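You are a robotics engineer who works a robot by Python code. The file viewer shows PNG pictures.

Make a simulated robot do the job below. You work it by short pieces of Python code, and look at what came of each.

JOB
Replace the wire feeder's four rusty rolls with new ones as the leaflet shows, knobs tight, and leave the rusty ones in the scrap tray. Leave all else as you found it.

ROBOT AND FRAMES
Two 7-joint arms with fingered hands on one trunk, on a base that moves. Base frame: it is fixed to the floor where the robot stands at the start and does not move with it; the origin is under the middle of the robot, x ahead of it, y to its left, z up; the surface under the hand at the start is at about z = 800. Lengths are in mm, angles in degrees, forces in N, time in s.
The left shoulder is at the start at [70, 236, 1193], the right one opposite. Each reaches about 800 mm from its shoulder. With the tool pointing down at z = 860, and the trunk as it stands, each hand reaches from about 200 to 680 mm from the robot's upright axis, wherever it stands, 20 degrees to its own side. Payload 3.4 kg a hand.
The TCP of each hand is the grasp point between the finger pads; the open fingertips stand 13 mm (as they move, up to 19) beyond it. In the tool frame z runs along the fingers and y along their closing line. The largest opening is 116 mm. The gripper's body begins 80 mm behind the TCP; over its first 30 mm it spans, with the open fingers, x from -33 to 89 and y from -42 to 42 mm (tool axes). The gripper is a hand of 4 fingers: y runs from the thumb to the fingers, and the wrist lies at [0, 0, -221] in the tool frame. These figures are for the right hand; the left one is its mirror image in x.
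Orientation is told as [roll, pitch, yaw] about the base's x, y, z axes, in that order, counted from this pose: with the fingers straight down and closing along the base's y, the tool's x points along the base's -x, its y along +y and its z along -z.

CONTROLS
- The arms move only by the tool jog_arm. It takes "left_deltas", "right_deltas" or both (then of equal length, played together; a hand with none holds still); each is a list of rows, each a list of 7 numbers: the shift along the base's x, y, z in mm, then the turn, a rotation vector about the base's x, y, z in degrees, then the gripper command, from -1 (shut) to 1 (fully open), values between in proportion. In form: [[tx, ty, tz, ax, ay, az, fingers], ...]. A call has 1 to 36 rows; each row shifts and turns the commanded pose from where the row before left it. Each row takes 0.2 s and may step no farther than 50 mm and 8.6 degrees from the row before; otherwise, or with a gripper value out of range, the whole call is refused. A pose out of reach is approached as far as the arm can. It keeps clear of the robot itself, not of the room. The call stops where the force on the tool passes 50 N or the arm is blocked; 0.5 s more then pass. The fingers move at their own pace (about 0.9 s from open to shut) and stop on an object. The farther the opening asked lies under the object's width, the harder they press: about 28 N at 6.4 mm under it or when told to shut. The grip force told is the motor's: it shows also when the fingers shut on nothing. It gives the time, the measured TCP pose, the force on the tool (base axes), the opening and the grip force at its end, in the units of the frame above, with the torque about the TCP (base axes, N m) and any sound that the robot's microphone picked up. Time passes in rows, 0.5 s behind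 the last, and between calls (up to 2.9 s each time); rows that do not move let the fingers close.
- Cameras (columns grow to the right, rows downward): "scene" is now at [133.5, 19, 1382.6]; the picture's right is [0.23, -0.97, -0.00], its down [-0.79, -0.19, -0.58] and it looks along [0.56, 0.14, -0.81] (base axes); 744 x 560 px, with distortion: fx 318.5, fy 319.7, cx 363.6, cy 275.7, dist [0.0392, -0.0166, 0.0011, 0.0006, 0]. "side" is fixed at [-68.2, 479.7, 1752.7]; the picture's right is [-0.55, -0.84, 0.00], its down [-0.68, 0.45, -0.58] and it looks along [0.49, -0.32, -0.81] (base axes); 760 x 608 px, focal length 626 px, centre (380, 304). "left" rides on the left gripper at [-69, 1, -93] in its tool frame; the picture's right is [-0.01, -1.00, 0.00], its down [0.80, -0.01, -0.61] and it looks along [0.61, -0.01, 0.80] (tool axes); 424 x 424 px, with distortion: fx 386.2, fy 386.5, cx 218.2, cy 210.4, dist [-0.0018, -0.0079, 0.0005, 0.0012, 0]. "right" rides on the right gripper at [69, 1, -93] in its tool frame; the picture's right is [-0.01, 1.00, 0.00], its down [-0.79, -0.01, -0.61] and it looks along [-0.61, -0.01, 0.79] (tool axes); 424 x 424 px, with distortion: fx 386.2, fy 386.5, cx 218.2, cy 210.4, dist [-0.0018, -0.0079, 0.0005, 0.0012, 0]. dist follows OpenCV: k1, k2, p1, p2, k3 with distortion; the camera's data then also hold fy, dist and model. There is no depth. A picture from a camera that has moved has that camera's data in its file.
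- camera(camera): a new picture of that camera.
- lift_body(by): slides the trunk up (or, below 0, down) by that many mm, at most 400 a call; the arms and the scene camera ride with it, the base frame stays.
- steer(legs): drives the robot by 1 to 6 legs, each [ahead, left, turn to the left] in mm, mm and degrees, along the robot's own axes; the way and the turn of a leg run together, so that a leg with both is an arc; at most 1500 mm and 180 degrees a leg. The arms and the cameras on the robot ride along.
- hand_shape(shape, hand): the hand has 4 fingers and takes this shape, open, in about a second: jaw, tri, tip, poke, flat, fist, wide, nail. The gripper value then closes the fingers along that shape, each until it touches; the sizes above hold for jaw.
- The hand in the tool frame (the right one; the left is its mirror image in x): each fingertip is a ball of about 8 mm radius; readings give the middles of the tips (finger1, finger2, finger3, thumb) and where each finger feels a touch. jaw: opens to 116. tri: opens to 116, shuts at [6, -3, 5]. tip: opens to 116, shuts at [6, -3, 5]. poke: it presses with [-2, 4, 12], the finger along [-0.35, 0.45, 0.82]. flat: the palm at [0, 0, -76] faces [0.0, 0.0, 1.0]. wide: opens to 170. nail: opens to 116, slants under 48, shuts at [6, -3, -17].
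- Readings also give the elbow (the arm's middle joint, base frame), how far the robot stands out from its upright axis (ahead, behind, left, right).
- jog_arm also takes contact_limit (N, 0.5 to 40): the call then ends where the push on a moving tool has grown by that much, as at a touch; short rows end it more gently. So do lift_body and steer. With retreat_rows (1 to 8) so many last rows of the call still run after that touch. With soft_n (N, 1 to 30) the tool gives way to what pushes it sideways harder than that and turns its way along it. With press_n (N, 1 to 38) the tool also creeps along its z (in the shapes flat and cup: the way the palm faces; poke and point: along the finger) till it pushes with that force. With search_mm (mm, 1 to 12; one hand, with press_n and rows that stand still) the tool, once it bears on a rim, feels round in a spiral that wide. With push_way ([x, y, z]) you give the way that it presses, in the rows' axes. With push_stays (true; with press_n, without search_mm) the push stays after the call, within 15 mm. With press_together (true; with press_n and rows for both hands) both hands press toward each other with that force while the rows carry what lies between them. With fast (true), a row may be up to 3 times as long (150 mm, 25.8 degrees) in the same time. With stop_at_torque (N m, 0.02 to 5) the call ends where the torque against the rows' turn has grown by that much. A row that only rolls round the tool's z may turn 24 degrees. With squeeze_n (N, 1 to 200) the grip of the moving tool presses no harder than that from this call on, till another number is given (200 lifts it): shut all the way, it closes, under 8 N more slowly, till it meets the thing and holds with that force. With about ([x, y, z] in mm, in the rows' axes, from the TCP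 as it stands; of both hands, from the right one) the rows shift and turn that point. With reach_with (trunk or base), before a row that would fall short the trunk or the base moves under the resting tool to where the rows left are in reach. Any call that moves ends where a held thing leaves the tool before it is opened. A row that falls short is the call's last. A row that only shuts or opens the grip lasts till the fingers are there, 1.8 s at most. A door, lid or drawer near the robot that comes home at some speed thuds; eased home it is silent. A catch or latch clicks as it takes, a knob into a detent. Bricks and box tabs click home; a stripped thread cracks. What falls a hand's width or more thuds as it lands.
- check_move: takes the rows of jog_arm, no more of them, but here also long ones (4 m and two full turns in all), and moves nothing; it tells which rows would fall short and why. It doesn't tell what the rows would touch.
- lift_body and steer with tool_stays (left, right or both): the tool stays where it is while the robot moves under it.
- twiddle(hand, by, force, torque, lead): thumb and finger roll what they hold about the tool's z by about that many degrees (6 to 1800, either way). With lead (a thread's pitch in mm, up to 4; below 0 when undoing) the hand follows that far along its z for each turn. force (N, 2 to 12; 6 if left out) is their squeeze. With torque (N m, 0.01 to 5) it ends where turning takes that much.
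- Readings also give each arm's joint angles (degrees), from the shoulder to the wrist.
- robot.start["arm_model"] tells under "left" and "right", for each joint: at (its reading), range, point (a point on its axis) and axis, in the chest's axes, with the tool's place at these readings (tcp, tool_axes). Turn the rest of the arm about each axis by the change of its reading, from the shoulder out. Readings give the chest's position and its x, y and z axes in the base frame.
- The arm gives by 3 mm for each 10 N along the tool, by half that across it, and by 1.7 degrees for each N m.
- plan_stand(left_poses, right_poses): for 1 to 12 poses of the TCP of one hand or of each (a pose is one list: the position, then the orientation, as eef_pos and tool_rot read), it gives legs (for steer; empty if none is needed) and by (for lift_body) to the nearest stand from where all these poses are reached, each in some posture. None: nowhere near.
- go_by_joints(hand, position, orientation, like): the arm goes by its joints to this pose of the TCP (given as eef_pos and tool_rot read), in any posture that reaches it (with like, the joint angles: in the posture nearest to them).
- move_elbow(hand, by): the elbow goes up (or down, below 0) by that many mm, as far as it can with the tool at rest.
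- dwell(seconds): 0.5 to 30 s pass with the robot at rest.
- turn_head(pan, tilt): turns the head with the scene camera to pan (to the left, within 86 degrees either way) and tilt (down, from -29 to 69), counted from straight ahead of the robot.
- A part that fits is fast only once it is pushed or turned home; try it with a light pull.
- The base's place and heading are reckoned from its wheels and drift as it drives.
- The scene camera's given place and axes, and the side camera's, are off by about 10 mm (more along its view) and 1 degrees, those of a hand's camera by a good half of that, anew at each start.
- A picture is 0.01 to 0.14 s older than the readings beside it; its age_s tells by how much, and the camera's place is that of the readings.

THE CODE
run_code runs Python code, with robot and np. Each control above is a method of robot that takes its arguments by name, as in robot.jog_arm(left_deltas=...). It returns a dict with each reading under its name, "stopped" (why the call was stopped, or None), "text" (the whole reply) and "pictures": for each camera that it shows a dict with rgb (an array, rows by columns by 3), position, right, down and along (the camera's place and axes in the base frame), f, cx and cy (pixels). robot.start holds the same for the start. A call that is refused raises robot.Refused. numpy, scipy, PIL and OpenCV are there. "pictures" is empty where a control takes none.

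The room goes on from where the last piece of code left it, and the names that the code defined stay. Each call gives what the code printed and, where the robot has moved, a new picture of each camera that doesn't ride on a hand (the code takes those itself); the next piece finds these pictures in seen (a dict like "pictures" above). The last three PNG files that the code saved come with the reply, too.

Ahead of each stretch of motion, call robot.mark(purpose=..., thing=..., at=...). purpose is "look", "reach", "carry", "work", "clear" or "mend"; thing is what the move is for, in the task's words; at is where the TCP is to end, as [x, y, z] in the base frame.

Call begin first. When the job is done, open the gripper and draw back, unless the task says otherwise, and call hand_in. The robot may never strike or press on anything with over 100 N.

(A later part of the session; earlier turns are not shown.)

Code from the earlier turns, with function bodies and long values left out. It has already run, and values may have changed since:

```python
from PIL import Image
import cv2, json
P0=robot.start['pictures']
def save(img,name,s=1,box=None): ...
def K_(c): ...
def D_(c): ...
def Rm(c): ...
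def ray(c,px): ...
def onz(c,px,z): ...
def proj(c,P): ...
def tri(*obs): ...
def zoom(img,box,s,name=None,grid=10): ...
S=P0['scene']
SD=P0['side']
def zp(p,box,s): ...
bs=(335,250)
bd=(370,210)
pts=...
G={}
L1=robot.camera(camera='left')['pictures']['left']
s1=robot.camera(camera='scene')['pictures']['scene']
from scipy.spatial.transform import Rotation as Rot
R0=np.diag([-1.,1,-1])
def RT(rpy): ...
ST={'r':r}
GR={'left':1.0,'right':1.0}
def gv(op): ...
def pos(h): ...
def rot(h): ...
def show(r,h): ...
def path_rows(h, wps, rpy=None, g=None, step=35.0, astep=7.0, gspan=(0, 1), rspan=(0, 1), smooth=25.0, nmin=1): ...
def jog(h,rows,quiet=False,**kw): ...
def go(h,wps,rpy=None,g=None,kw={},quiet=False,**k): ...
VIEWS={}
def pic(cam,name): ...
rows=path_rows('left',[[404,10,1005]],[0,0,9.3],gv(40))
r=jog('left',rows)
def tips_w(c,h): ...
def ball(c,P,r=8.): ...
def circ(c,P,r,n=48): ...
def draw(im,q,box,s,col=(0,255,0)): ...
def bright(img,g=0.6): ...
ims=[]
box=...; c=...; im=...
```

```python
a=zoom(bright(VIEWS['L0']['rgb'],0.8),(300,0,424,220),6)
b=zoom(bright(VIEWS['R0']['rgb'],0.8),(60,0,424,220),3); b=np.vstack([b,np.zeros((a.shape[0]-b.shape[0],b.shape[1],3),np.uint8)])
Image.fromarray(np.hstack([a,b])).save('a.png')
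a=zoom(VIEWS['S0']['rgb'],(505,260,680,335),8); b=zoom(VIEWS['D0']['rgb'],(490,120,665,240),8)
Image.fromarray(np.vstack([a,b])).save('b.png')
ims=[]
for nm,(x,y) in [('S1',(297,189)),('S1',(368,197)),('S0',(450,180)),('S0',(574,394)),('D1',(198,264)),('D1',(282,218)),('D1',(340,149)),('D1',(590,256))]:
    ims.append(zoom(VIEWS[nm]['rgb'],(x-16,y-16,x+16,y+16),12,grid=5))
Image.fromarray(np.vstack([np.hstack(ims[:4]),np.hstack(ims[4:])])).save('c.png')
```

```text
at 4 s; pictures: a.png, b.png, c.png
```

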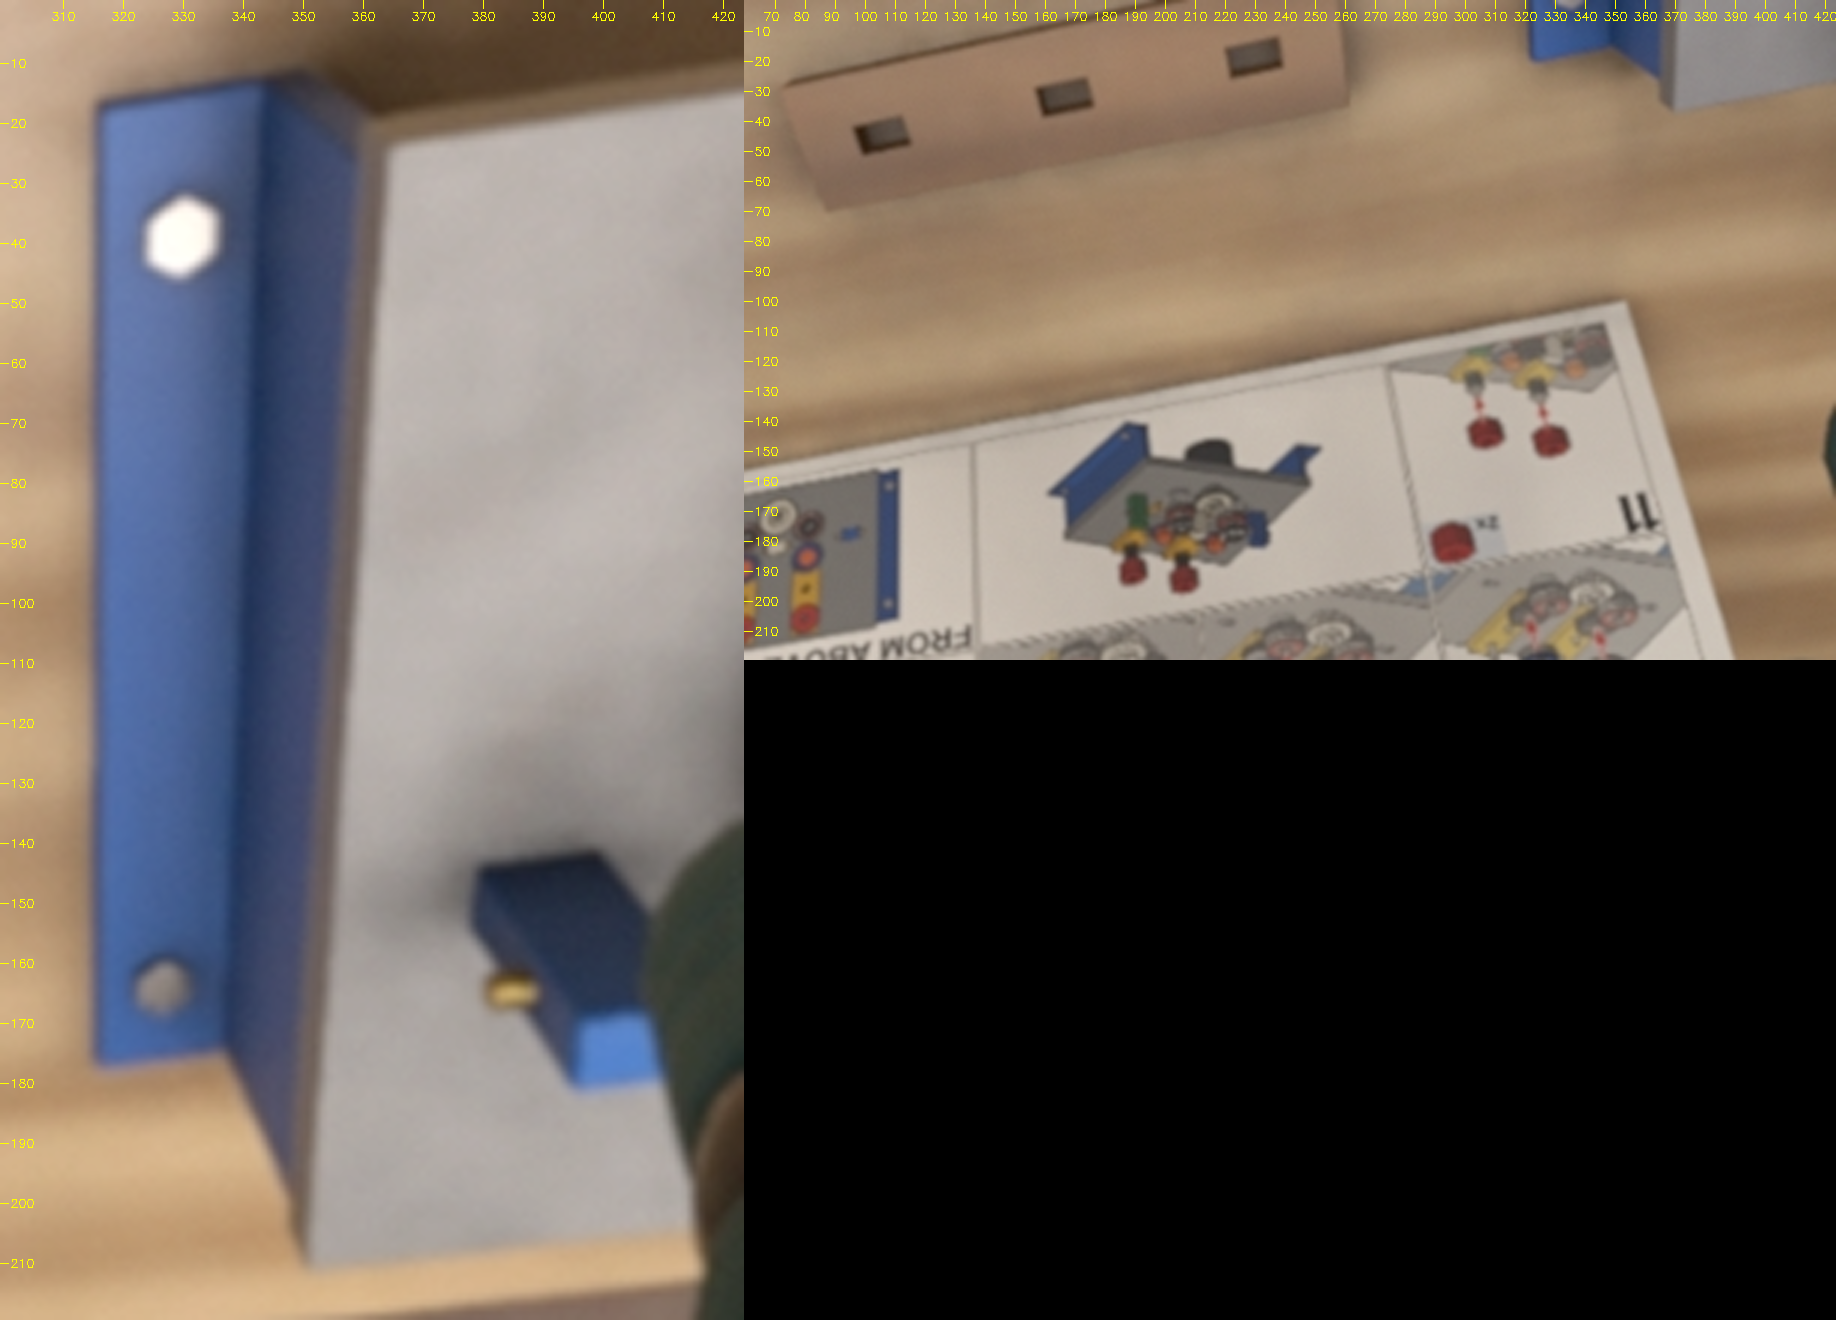

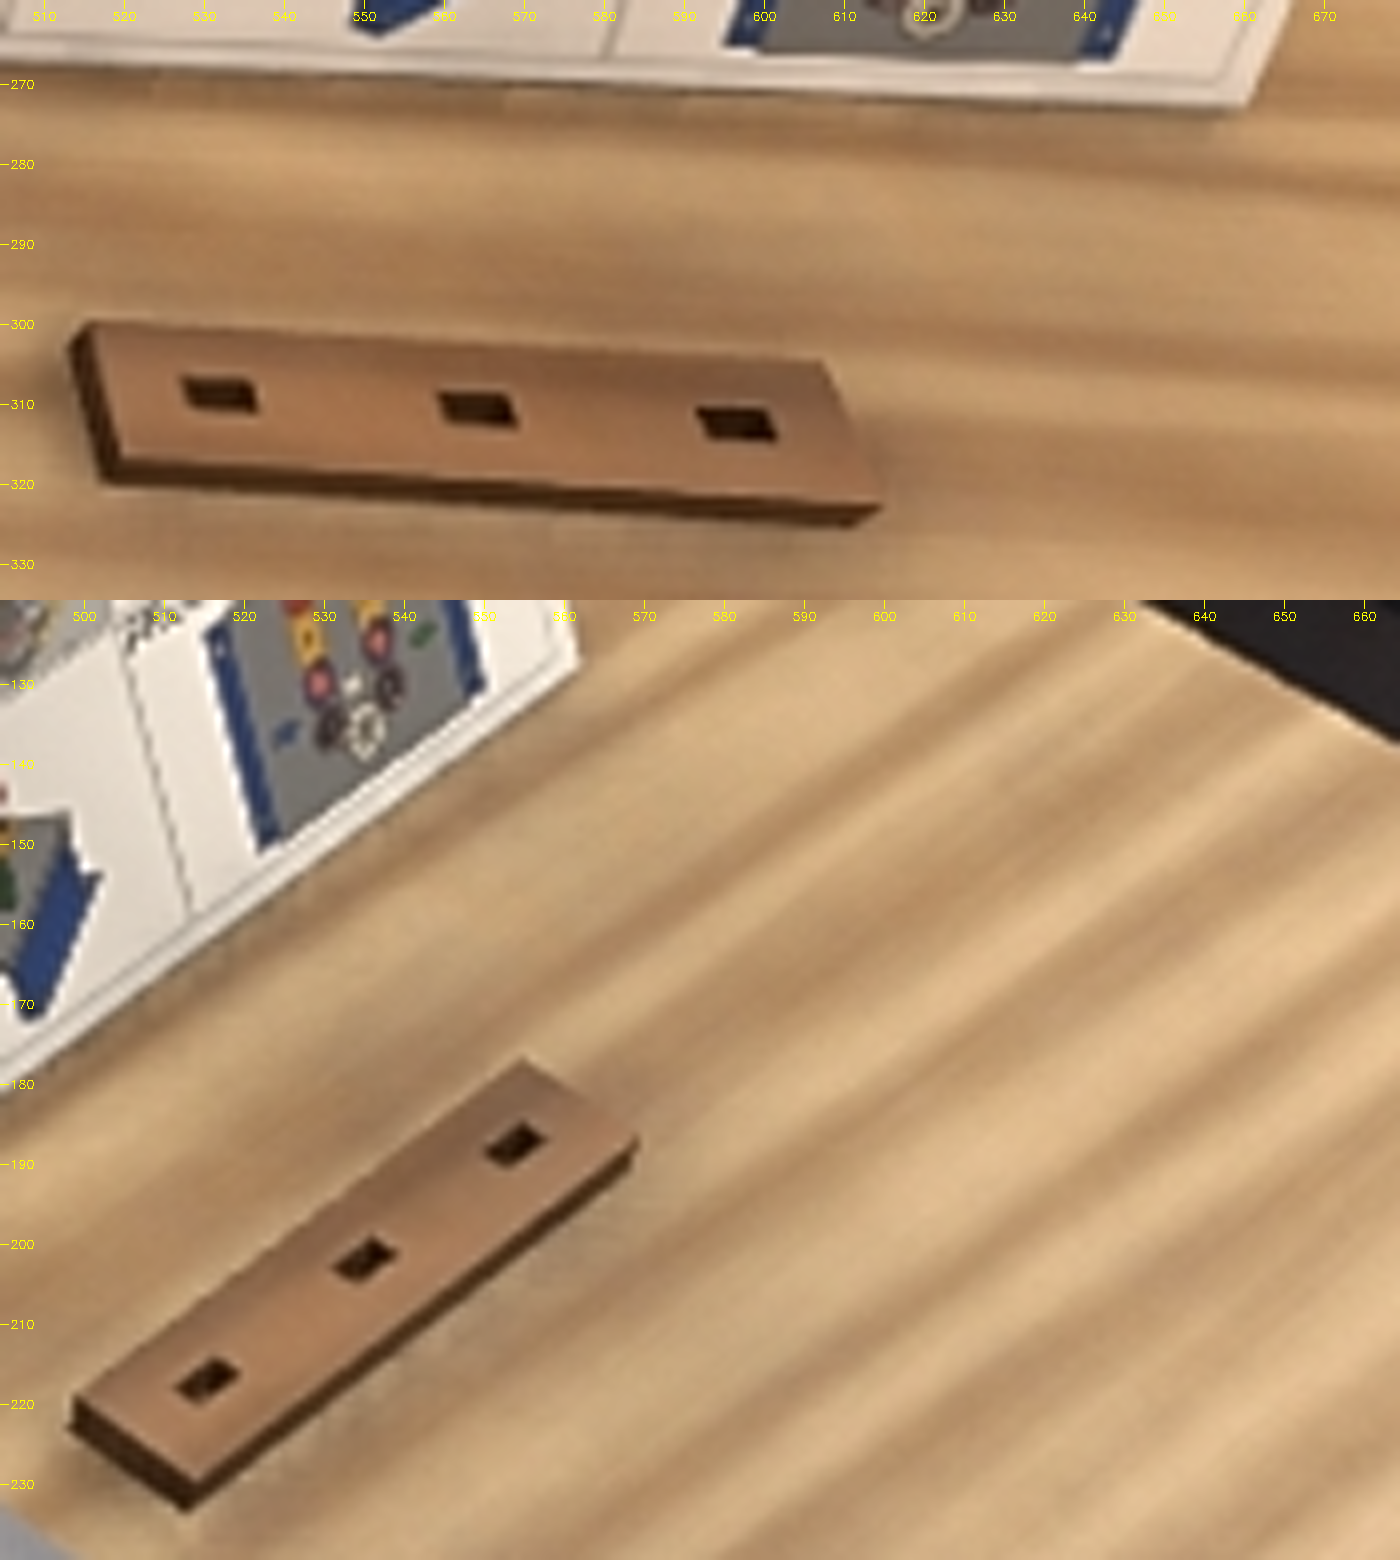

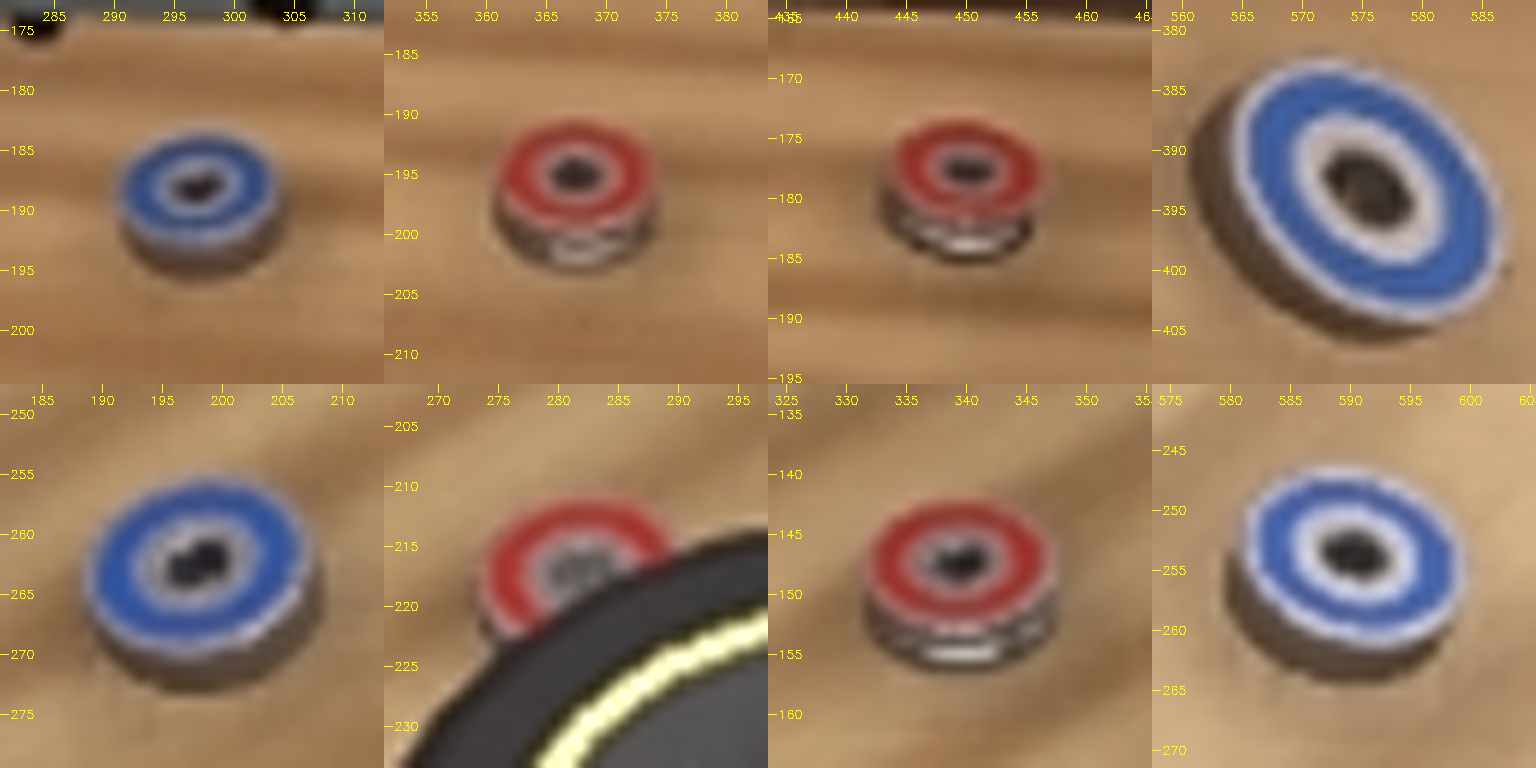

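```python
from scipy.optimize import least_squares
OBS=[] # (view, point, px, sigma)
for k,(a,b) in pts.items():
    sg=1.0 if k in('leaf','footNR','footFL','bluebaseNL') else 0.35
    OBS.append(('S0',k,zp(a,bs,8),sg));OBS.append(('D0',k,zp(b,bd,8),sg))
def ob(v,k,p,box=(0,0),s=1,sg=0.4): OBS.append((v,k,zp(p,box,s) if s!=1 else p,sg))
for k,p in [('orL',(750,377)),('orR',(1375,381)),('bkL',(757,693)),('gear',(1017,704)),('white',(1051,523))]: ob('L1',k,p,(0,0),4,0.7)
for k,p in [('boltFL',(182,237)),('boltNL',(162,989)),('cFL',(388,150)),('cNL',(308,1270)),('footFL',(97,102))]: ob('L0',k,p,(300,0),6,0.6)
for k,p in [('h1',(1254,57)),('h2',(1064,97)),('h3',(881,136)),('cFR',(1675,110)),('leaf',(1626,301)),('k11a',(1551,440)),('k11b',(1486,433))]: ob('R0',k,(p[0]-744,p[1]),(60,0),3,0.7)
for k,p,q in [('h1',(220,395),(207,1380)),('h2',(478,410),(365,1260)),('h3',(736,424),(515,1145))]:
    ob('S0',k,p,(505,260),8,.35);ob('D0',k,(q[0],q[1]-600),(490,120),8,.35)
ob('S0','leafR',(1249,105),(505,260),8,.6);ob('D0','leafR',(581,64),(490,120),8,.6)
ob('S0','k11a',(179,721),(450,100),5);ob('S0','k11b',(225,740),(450,100),5)
ob('D0','k11a',(429,1136),(370,0),6);ob('D0','k11b',(479,1125),(370,0),6)
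for v,k,p in [('S1','nB1',(296.9,188.1)),('S1','nR1',(367.4,195.0)),('S0','nR2',(450.1,177.7)),('S0','nB2',(575.4,393.2)),('D1','nB1',(197.8,262.6)),('D1','nR1',(281.8,217)),('D1','nR2',(339.5,147.3)),('D1','nB2',(590.3,253.7))]: ob(v,k,p,sg=0.3)
TIP=[] # (view, hand, idx, px, sigma)
for i,p in [(0,(398,630)),(3,(1211,637)),(1,(476,1019)),(2,(1139,1025))]: TIP.append(('L1','left',i,zp(p,(0,0),4),2.0))
def tp(v,h,i,p,box,off,sg=1.0): TIP.append((v,h,i,zp((p[0]-off[0],p[1]-off[1]),box,5),sg))
for i,p in [(0,(173,181)),(1,(114,255)),(2,(579,329)),(3,(618,245))]: tp('S0','left',i,p,(205,110),(0,0))
for i,p in [(1,(966,171)),(0,(992,268)),(2,(1554,247)),(3,(1614,356))]: tp('S0','right',i,p,(570,140),(870,0),1.5)
for i,p in [(2,(498,600)),(1,(84,798))]: tp('D0','left',i,p,(260,180),(0,450))
for i,p in [(1,(998,731)),(0,(1075,792)),(2,(1302,597)),(3,(1385,654))]: tp('D0','right',i,p,(490,40),(870,450))
for i,p in [(1,(196,1217)),(2,(391,1228))]: tp('S1','left',i,p,(360,230),(0,900))
for i,p in [(2,(1262,1153)),(1,(1143,1247))]: tp('D1','left',i,p,(410,190),(870,900))
LEVEL=[(['cFL','cFR','cNL','cNR','bluebaseNL'],.4),(['orL','orR'],.2),(['bkL','bkR'],.3),(['nB1','nR1','nR2','nB2'],.3),(['h1','h2','h3'],.3),(['boltFL','boltNL'],.3),(['white','blue','green'],.3),(['pinL','pinR'],.3),(['leaf','leafR'],.7)]
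CAMS=['scene','side','left','right']
CAL={k:np.zeros(6) for k in CAMS}
def fix(c,cal=None):
    p=(CAL if cal is None else cal)[c['cam']]
    R_=Rm(c); d=dict(c)
    d['position']=np.array(c['position'],float)+R_.T@p[:3]
    Rn=Rot.from_rotvec(p[3:],degrees=True).as_matrix()@R_
    d['right'],d['down'],d['along']=Rn
    return d
KNOWN=[] # (point, xyz, sigma3)
def BA(verbose=True,vs=0.3):
    names=sorted({o[1] for o in OBS}); views=sorted({o[0] for o in OBS}|{t[0] for t in TIP})
    X0=[]
    for n in names:
        oo=[(fix(VIEWS[o[0]]),o[2]) for o in OBS if o[1]==n]
        X0.append(G[n] if n in G else tri(*oo)[0])
    x0=np.r_[np.concatenate([CAL[k] for k in CAMS]),0.,np.ravel(X0),np.zeros(6*len(views))]
    byv={v:[o for o in OBS if o[0]==v] for v in views}
    def unpack(x): return {k:x[6*i:6*i+6] for i,k in enumerate(CAMS)},x[24],dict(zip(names,x[25:25+3*len(names)].reshape(-1,3))),dict(zip(views,x[25+3*len(names):].reshape(-1,6)))
    def f(x,rep=False):
        cal,tz,X,V=unpack(x);res=[]
        for k in CAMS:
            sp,sa=(10,1) if k in('scene','side') else (5,.6)
            res+= [cal[k][:3]/sp*1.3,cal[k][3:]/sa*1.3]
        res.append([(tz+1)/2.])
        for v in views:
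            cm=VIEWS[v]['cam']
            c=fix(VIEWS[v],{cm:cal[cm]+V[v]})
            s_=(.01,.002) if cm=='side' else (vs,vs/5)
            res+=[V[v][:3]/s_[0],V[v][3:]/s_[1]]
            if byv[v]:
                q=proj(c,[X[o[1]] for o in byv[v]])-np.array([o[2] for o in byv[v]])
                res.append((q/np.array([o[3] for o in byv[v]])[:,None]).ravel())
                if rep: print(v,{o[1]:np.round(e,1).tolist() for o,e in zip(byv[v],q) if np.linalg.norm(e)>2*o[3]})
            for t in TIP:
                if t[0]!=v: continue
                cc=VIEWS[v];h=t[1]
                P=cc[h+'_pos']+RT(cc[h+'_rot'])@(np.round(cc[h+'_tips'][t[2]],1)+[0,0,tz])
                e=proj(c,P)[0]-t[3];res.append(e/t[4])
                if rep and np.linalg.norm(e)>1.5*t[4]: print('  tip',t[:3],e)
        for grp,sg in LEVEL:
            z=np.array([X[n][2] for n in grp if n in X]);res.append((z-z.mean())/sg)
        for n,p,sg in KNOWN: res.append((X[n]-p)/np.array(sg))
        return np.concatenate(res)
    s=least_squares(f,x0,loss='soft_l1',f_scale=2,x_scale='jac',max_nfev=40)
    cal,tz,X,V=unpack(s.x);CAL.update(cal);G.update(X)
    cov=np.linalg.inv(s.jac.T@s.jac);sd=np.sqrt(np.diag(cov))
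    if verbose:
        f(s.x,True);print('cost',s.cost,'tz',tz,sd[24])
        for i,k in enumerate(CAMS): print(k,np.round(cal[k],2).tolist(),np.round(sd[6*i:6*i+6],2).tolist())
        for i,n in enumerate(names): print(n,X[n],sd[25+3*i:28+3*i])
BA()
```

```text
D0 {}
D1 {}
L0 {}
L1 {}
  tip ('L1', 'left', 3) [-0.6 -3.9]
R0 {}
S0 {}
S1 {}
cost 18.612254552374857 tz -1.7694248078690764 1.6459672416706232
scene [-10.88, 0.85, 4.79, 0.1, -0.63, -0.22] [1.53, 1.97, 1.69, 0.21, 0.18, 0.11]
side [2.99, 4.5, 5.26, 0.01, 0.31, -0.05] [3.22, 3.04, 2.85, 0.18, 0.19, 0.1]
left [3.9, -4.36, 0.31, 0.38, -0.24, 0.19] [0.66, 1.24, 1.55, 0.25, 0.17, 0.21]
right [-1.12, 0.8, -2.68, 0.01, 0.2, -0.55] [2.59, 2.54, 2.11, 0.34, 0.34, 0.32]
bkL [369.6  12.1 927.1] [0.6 0.4 1.8]
bkR [381.3 -59.2 927.1] [0.8 0.6 1.9]
blue [380.6  62.6 917.8] [0.8 0.6 1.9]
bluebaseNL [374.2  70.6 869.1] [1.6 1.4 2.1]
boltFL [462.9 120.6 808.8] [1.2 0.7 2.3]
boltNL [324.3  98.  808.8] [1.1 0.7 2.3]
cFL [488.7 111.9 869.1] [1.  0.6 2.1]
cFR [ 527.  -115.1  869. ] [1.3 0.9 2.1]
cNL [301.6  80.5 869.1] [0.9 0.6 2.1]
cNR [ 338.9 -145.3  869. ] [1.  0.9 2.1]
footFL [481.1 135.8 802.8] [1.3 1.  3.1]
footNR [ 349.  -170.5  802.6] [3.7 4.2 8.6]
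gear [357.  -26.7 900.1] [0.7 0.5 1.9]
green [ 407.7 -103.5  917.8] [0.8 0.7 1.9]
h1 [ 521.7 -232.2  813. ] [1.7 1.4 2.9]
h2 [ 532.1 -293.9  813. ] [1.8 1.6 2.9]
h3 [ 542.6 -355.2  813. ] [2.  2.  2.9]
k11a [ 639.8 -128.5  851.5] [1.8 1.1 2.6]
k11b [ 639.9 -150.2  844.9] [1.8 1.1 2.7]
leaf [607.8 -95.5 805.2] [2.  1.3 3.3]
leafR [ 684.9 -512.8  805.2] [3.3 3.5 3.5]
nB1 [766.3 355.5 813.2] [2.9 1.6 3.3]
nB2 [ 367.5 -290.4  813.2] [1.3 2.1 3.3]
nR1 [783.4 164.2 813.2] [2.9 1.3 3.3]
nR2 [900.8 -43.3 813.2] [3.4 1.6 3.3]
orL [406.7  18.  918.4] [0.6 0.4 1.9]
orR [418.4 -53.4 918.4] [0.6 0.5 1.9]
pinL [443.8  24.2 885.2] [1.2 0.7 2.4]
pinR [455.2 -47.1 885.2] [1.2 0.8 2.4]
redL [477.1  30.  932.9] [1.4 0.7 2.5]
redR [489.5 -41.8 931.8] [1.5 0.9 2.6]
white [394.3 -20.7 917.8] [0.6 0.4 1.9]
at 4 s; pictures: none, as the robot has not moved
```

```python
YAW=9.3
U=np.array([np.cos(np.radians(YAW)),np.sin(np.radians(YAW)),0]);V_=np.array([-U[1],U[0],0]);Z=np.array([0,0,1.])
def at(p,z): return np.array([p[0],p[1],z],float)
def overlay(nm,box,s,circs,name=None,g=0.7):
    c=fix(VIEWS[nm]);im=zoom(bright(c['rgb'],g),box,s)
    for P,r_,col in circs: draw(im,circ(c,P,r_),box,s,col)
    if name: Image.fromarray(im).save(name)
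    return im
gr=(0,255,0);cy=(0,255,255);ye=(255,255,0)
cs=[]
for k in ('orL','orR'): cs+=[(G[k],10,gr),(at(G[k],904),18,cy),(at(G[k],904),11,ye)]
for k in ('bkL','bkR'): cs+=[(G[k],13,gr),(at(G[k],904),18,cy),(at(G[k],904),10,ye)]
cs+=[(at(G['gear'],898),10,gr),(at(G['gear'],890),21,cy)]
overlay('L1',(140,20,400,210),6,cs,'a.png')
overlay('D0',(435,240,520,320),14,cs,'b.png')
overlay('S0',(385,295,470,368),14,cs,'c.png');
```

```text
at 4 s; pictures: a.png, b.png, c.png
```

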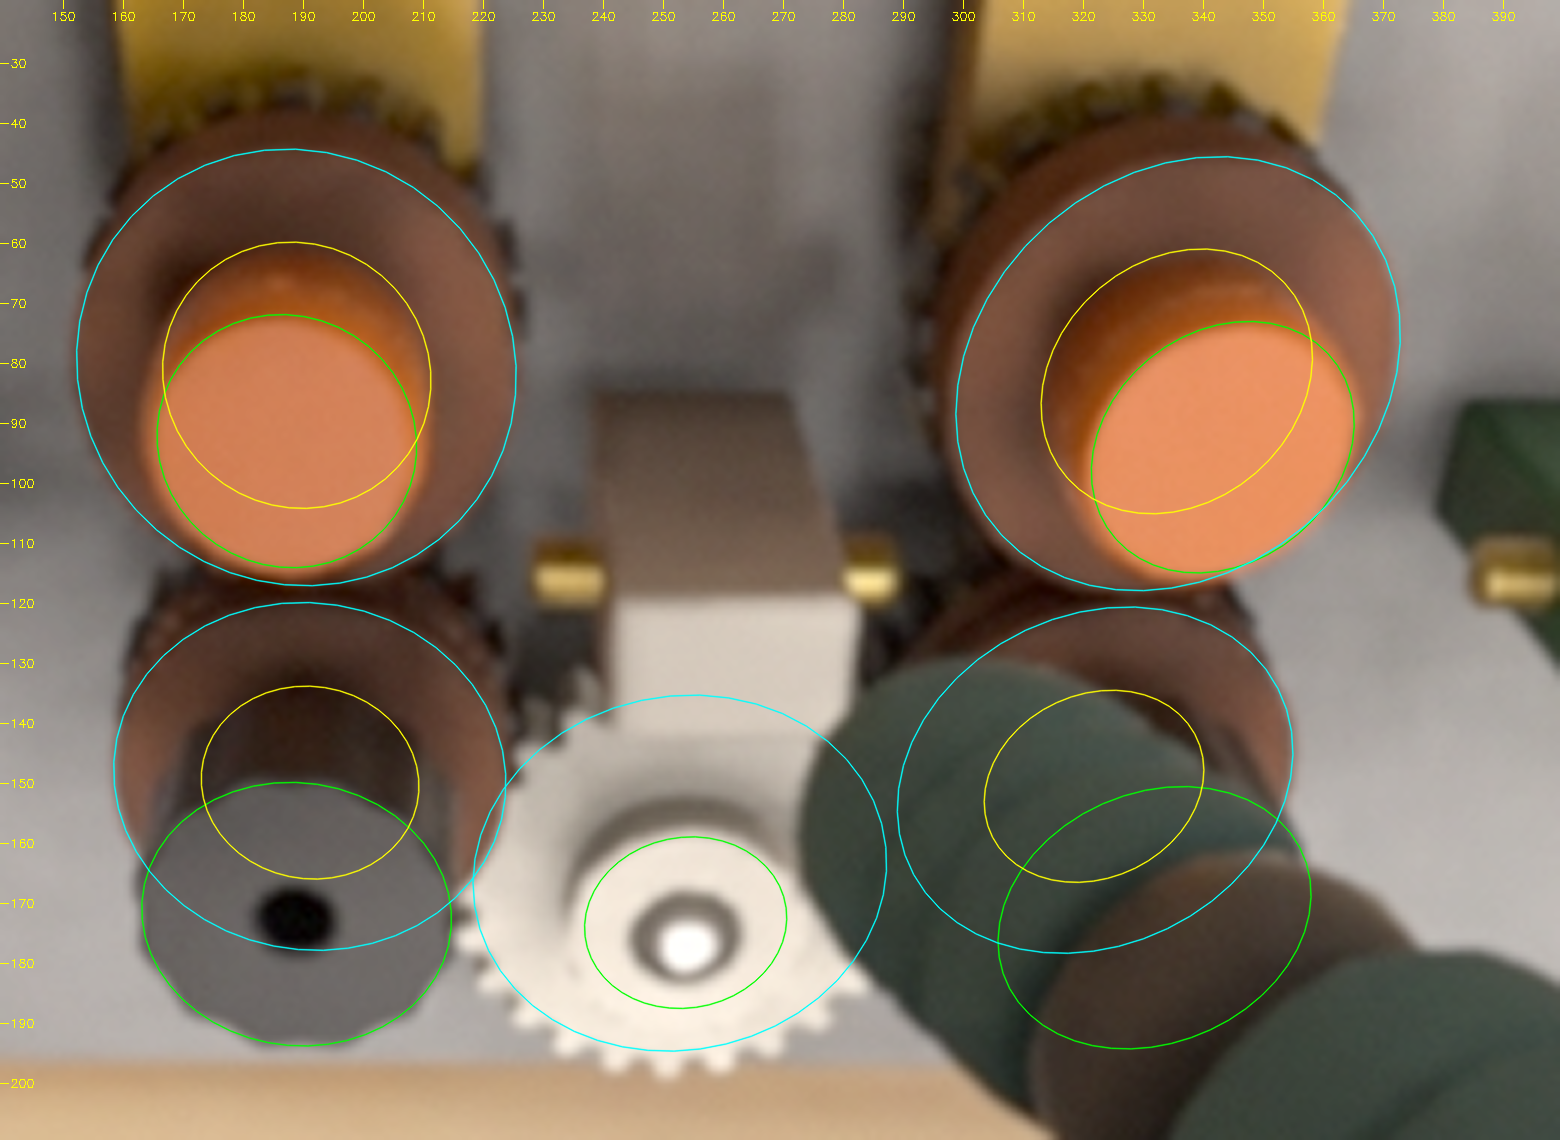

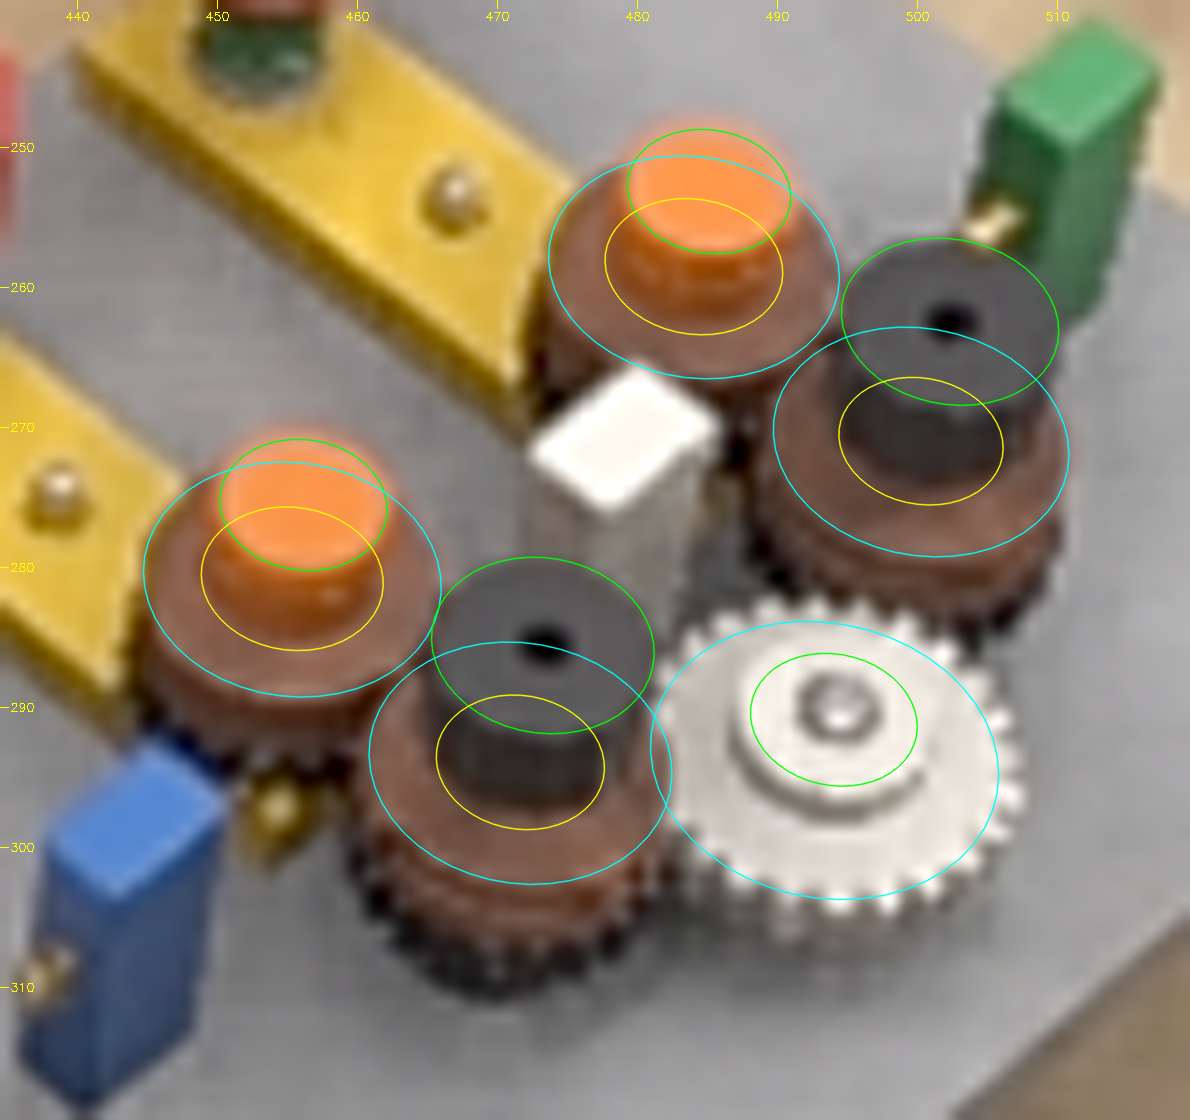

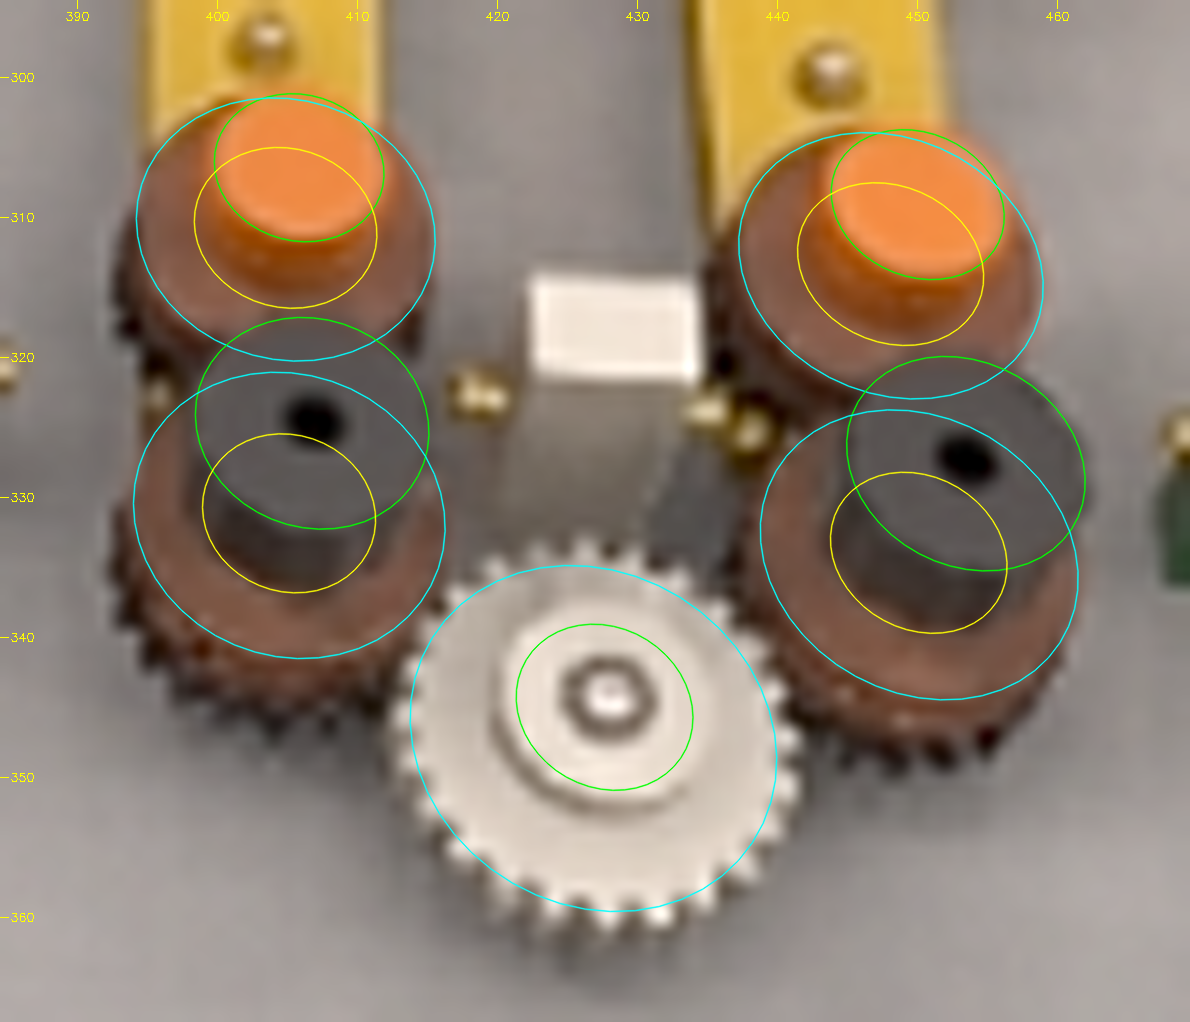

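```python
def tcp_for(P,pair,rpy,h='left',tz=5.):
    # pair: tool x of the pinching pair; P: wanted middle of its two tips
    return np.array(P,float)-RT(rpy)@np.array([pair,0,tz])
def pinch_pt(h,pair,tz=5.): return pos(h)+RT(rot(h))@np.array([pair,0,tz])
T=tcp_for(at(G['orL'],935),19,[0,0,YAW]);print(T)
robot.mark(purpose='reach',thing='left orange cap',at=(T-[0,0,21]).tolist())
r=go('left',[T],[0,0,YAW],gv(31),step=20)
c=pic('left','L2');pic('scene','S2');pic('side','D2')
cs=[]
for k in ('orL','orR'): cs+=[(G[k],10,gr),(at(G[k],904),17.5,cy)]
for k in ('bkL','bkR'): cs+=[(G[k],13,gr),(G[k],3,gr)]
box=(0,0,424,400);im=overlay('L2',box,4,cs)
for P in tips_w(c,'left'): draw(im,ball(fix(c),P),box,4,ye)
Image.fromarray(im).save('a.png')
```

```text
[425.4  21.1 940. ]
t 5.2 stop None | left pos [425.6, 21.5, 940.3] rot [0.0, 0.0, 9.5] F [-0.6, -0.1, 0.1] T [-0.03, -0.05, -0.02] open 29.4 grip 0.2
   tips [[-19.0, 23.4, 5.8], [19.7, 23.9, 4.9], [18.7, -22.9, 5.1], [-19.2, -23.0, 5.8]] J [86.6, 22.3, -91.9, 100.6, -93.8, 87.4, -2.0]
   > left joints allow a turn about the tool's z of: [170.0, -170.0]
at 5 s; pictures: scene, side, a.png
```

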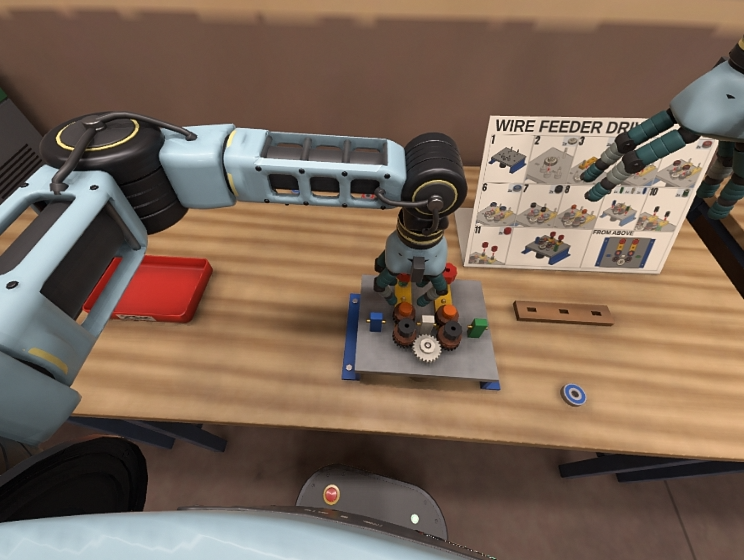

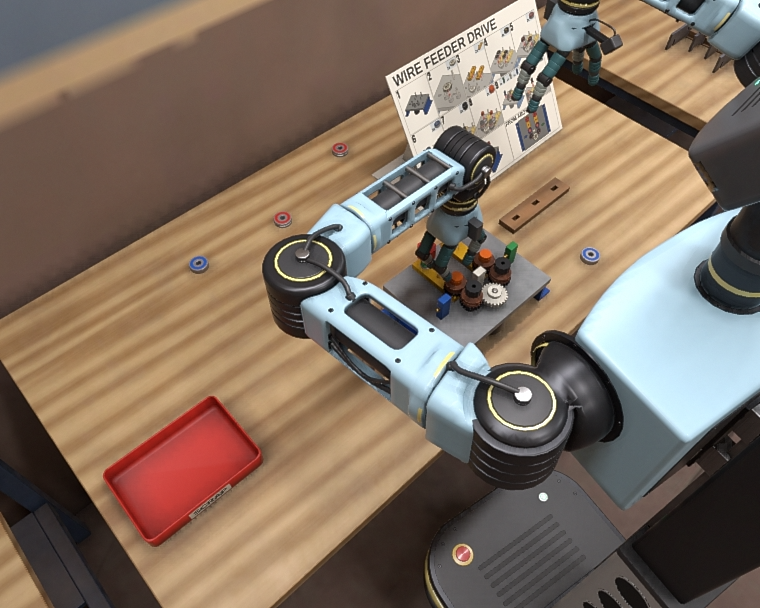

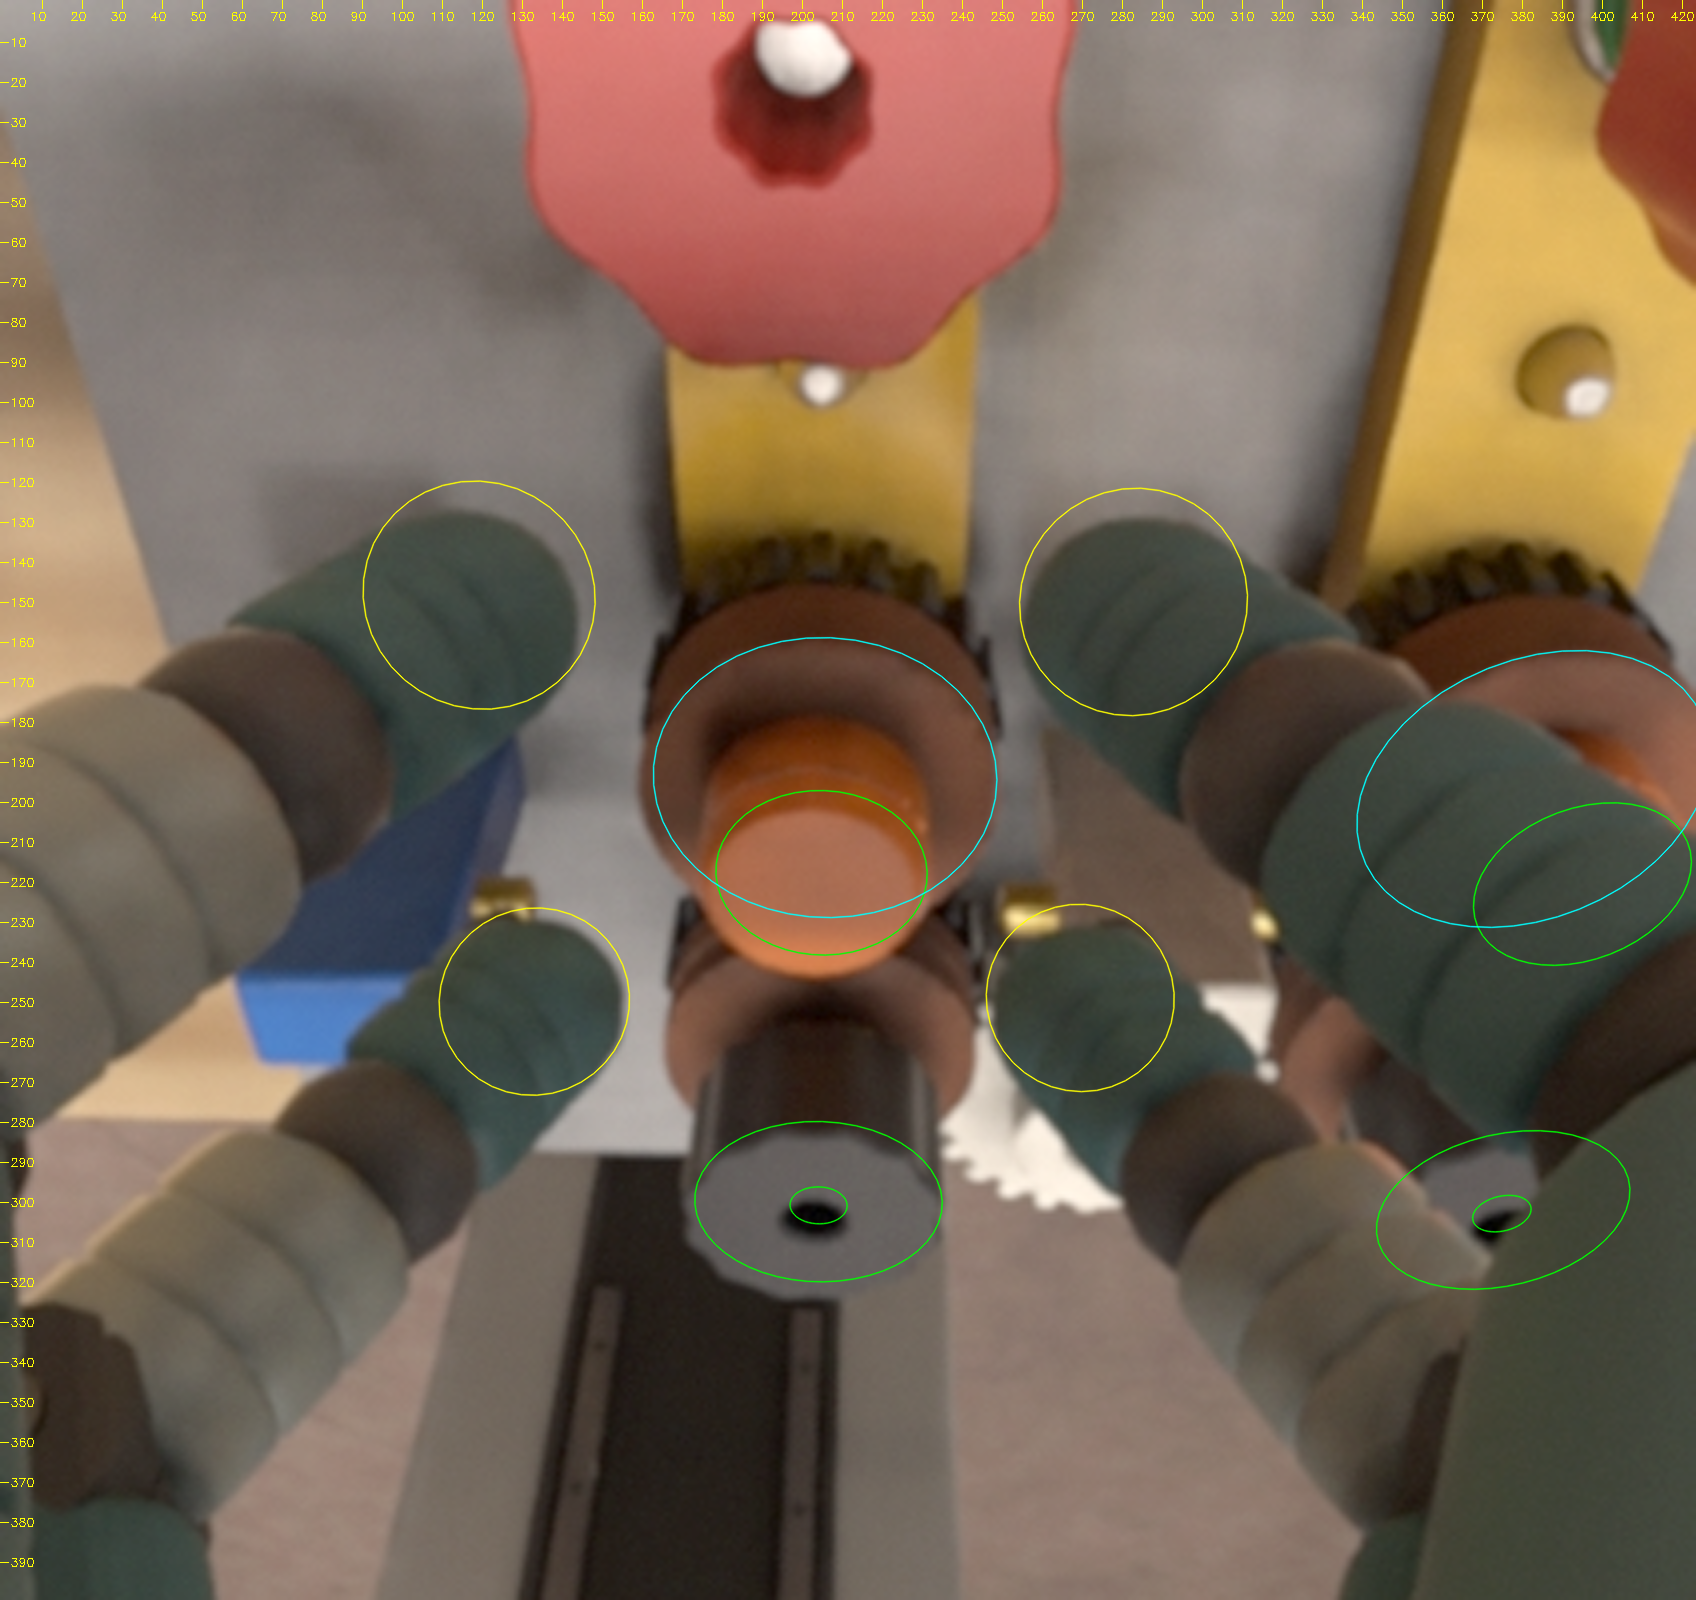

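```python
for k,p,sg in [('orL',(813,893),.8),('bkL',(815,1218),.7),('redL',(793,112),1.2)]: ob('L2',k,p,(0,0),4,sg)
ob('D2','nR1',(281.9,217.2),sg=0.4)
for i,p in [(0,(462,625)),(3,(1141,633)),(1,(528,1015)),(2,(1084,1020))]: TIP.append(('L2','left',i,zp(p,(0,0),4),2.5))
BA(vs=0.4)
```

```text
D0 {}
D1 {}
D2 {}
L0 {}
L1 {}
  tip ('L1', 'left', 3) [ 0.  -3.8]
L2 {}
R0 {}
S0 {}
S1 {}
cost 22.522995780559597 tz -1.9015726518132974 1.662437378356314
scene [-10.7, 0.58, 4.51, 0.12, -0.6, -0.21] [1.55, 1.99, 1.72, 0.21, 0.18, 0.12]
side [3.32, 3.93, 5.23, 0.04, 0.32, -0.03] [3.22, 3.04, 2.8, 0.18, 0.18, 0.1]
left [4.12, -5.16, 0.74, 0.59, -0.22, 0.21] [0.57, 1.22, 1.49, 0.24, 0.17, 0.19]
right [-0.83, 0.72, -2.99, -0.0, 0.16, -0.56] [2.57, 2.54, 2.12, 0.34, 0.34, 0.32]
bkL [369.4  12.1 927.6] [0.6 0.4 1.8]
bkR [381.1 -59.  927.6] [0.7 0.6 1.8]
blue [380.3  62.7 918.4] [0.8 0.5 1.9]
bluebaseNL [373.9  70.7 869.7] [1.6 1.4 2.1]
boltFL [462.3 120.8 809.7] [1.1 0.7 2.2]
boltNL [323.9  98.2 809.7] [1.1 0.6 2.2]
cFL [488.3 112.2 869.7] [1.  0.6 2.1]
cFR [ 526.6 -114.7  869.7] [1.3 0.8 2.1]
cNL [301.3  80.6 869.8] [0.9 0.6 2.1]
cNR [ 338.7 -145.   869.7] [0.9 0.9 2.1]
footFL [480.4 136.  803.8] [1.2 0.9 3. ]
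footNR [ 348.8 -170.2  803.3] [3.7 4.2 8.6]
gear [356.7 -26.5 900.7] [0.7 0.5 1.9]
green [ 407.4 -103.2  918.4] [0.8 0.7 1.9]
h1 [ 521.3 -231.6  813.8] [1.6 1.3 2.8]
h2 [ 531.6 -293.3  813.8] [1.8 1.6 2.9]
h3 [ 542.2 -354.5  813.7] [1.9 1.9 2.9]
k11a [ 639.3 -128.1  852.1] [1.7 1.  2.6]
k11b [ 639.4 -149.7  845.5] [1.8 1.1 2.6]
leaf [607.2 -95.  805.9] [2.  1.2 3.3]
leafR [ 684.3 -511.8  805.9] [3.2 3.4 3.4]
nB1 [765.5 355.6 813.9] [2.8 1.5 3.3]
nB2 [ 367.2 -289.9  813.9] [1.3 2.1 3.2]
nR1 [782.4 164.4 813.9] [2.8 1.3 3.3]
nR2 [899.8 -42.7 813.9] [3.2 1.6 3.2]
orL [406.3  18.2 919.2] [0.5 0.3 1.8]
orR [418.  -53.  919.1] [0.5 0.5 1.8]
pinL [443.5  24.4 885.8] [1.1 0.7 2.3]
pinR [454.9 -46.8 885.8] [1.2 0.8 2.4]
redL [476.5  30.4 933.8] [0.5 0.4 2. ]
redR [489.1 -41.6 932.4] [1.5 0.9 2.6]
white [394.  -20.5 918.4] [0.6 0.4 1.9]
at 5 s; pictures: none, as the robot has not moved
```

```python
T=tcp_for(at(G['orL'],914.5),19,[0,0,YAW]);print(T)
r=go('left',[T],[0,0,YAW],step=10,kw=dict(contact_limit=5))
if not r['stopped']:
    r=jog('left',[[0,0,0,0,0,0,gv(13)]]*2)
c=pic('left','L3');save(bright(c['rgb'],.7),'a.png',3)
```

```text
[425.   21.3 919.5]
t 6.5 stop None | left pos [423.8, 21.6, 919.4] rot [0.0, -0.1, 9.5] F [0.0, -0.1, -0.4] T [-0.01, 0.03, 0.0] open 29.4 grip 0.1
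   tips [[-19.0, 23.4, 5.8], [19.7, 23.9, 4.9], [18.7, -22.9, 5.1], [-19.2, -23.0, 5.8]] J [84.8, 22.2, -93.4, 100.4, -95.9, 85.4, -1.8]
   > left joints allow a turn about the tool's z of: [170.0, -170.0]
t 8.0 stop None | left pos [425.0, 20.4, 919.4] rot [-0.1, -0.1, 9.5] F [-0.2, 0.4, 1.5] T [0.01, 0.03, 0.01] open 12.2 grip 0.1
   tips [[-18.5, 13.8, 4.3], [18.6, 16.5, 6.1], [19.4, -17.6, 5.8], [-19.4, -14.0, 5.1]] J [84.8, 22.2, -93.4, 100.3, -95.9, 85.5, -1.9]
   > left_touch: [-, [19.0, 11.5, 5.9], [19.4, -10.9, 6.0], -]
   > left joints allow a turn about the tool's z of: [170.0, -170.0]
at 8 s; pictures: scene, side, a.png
```

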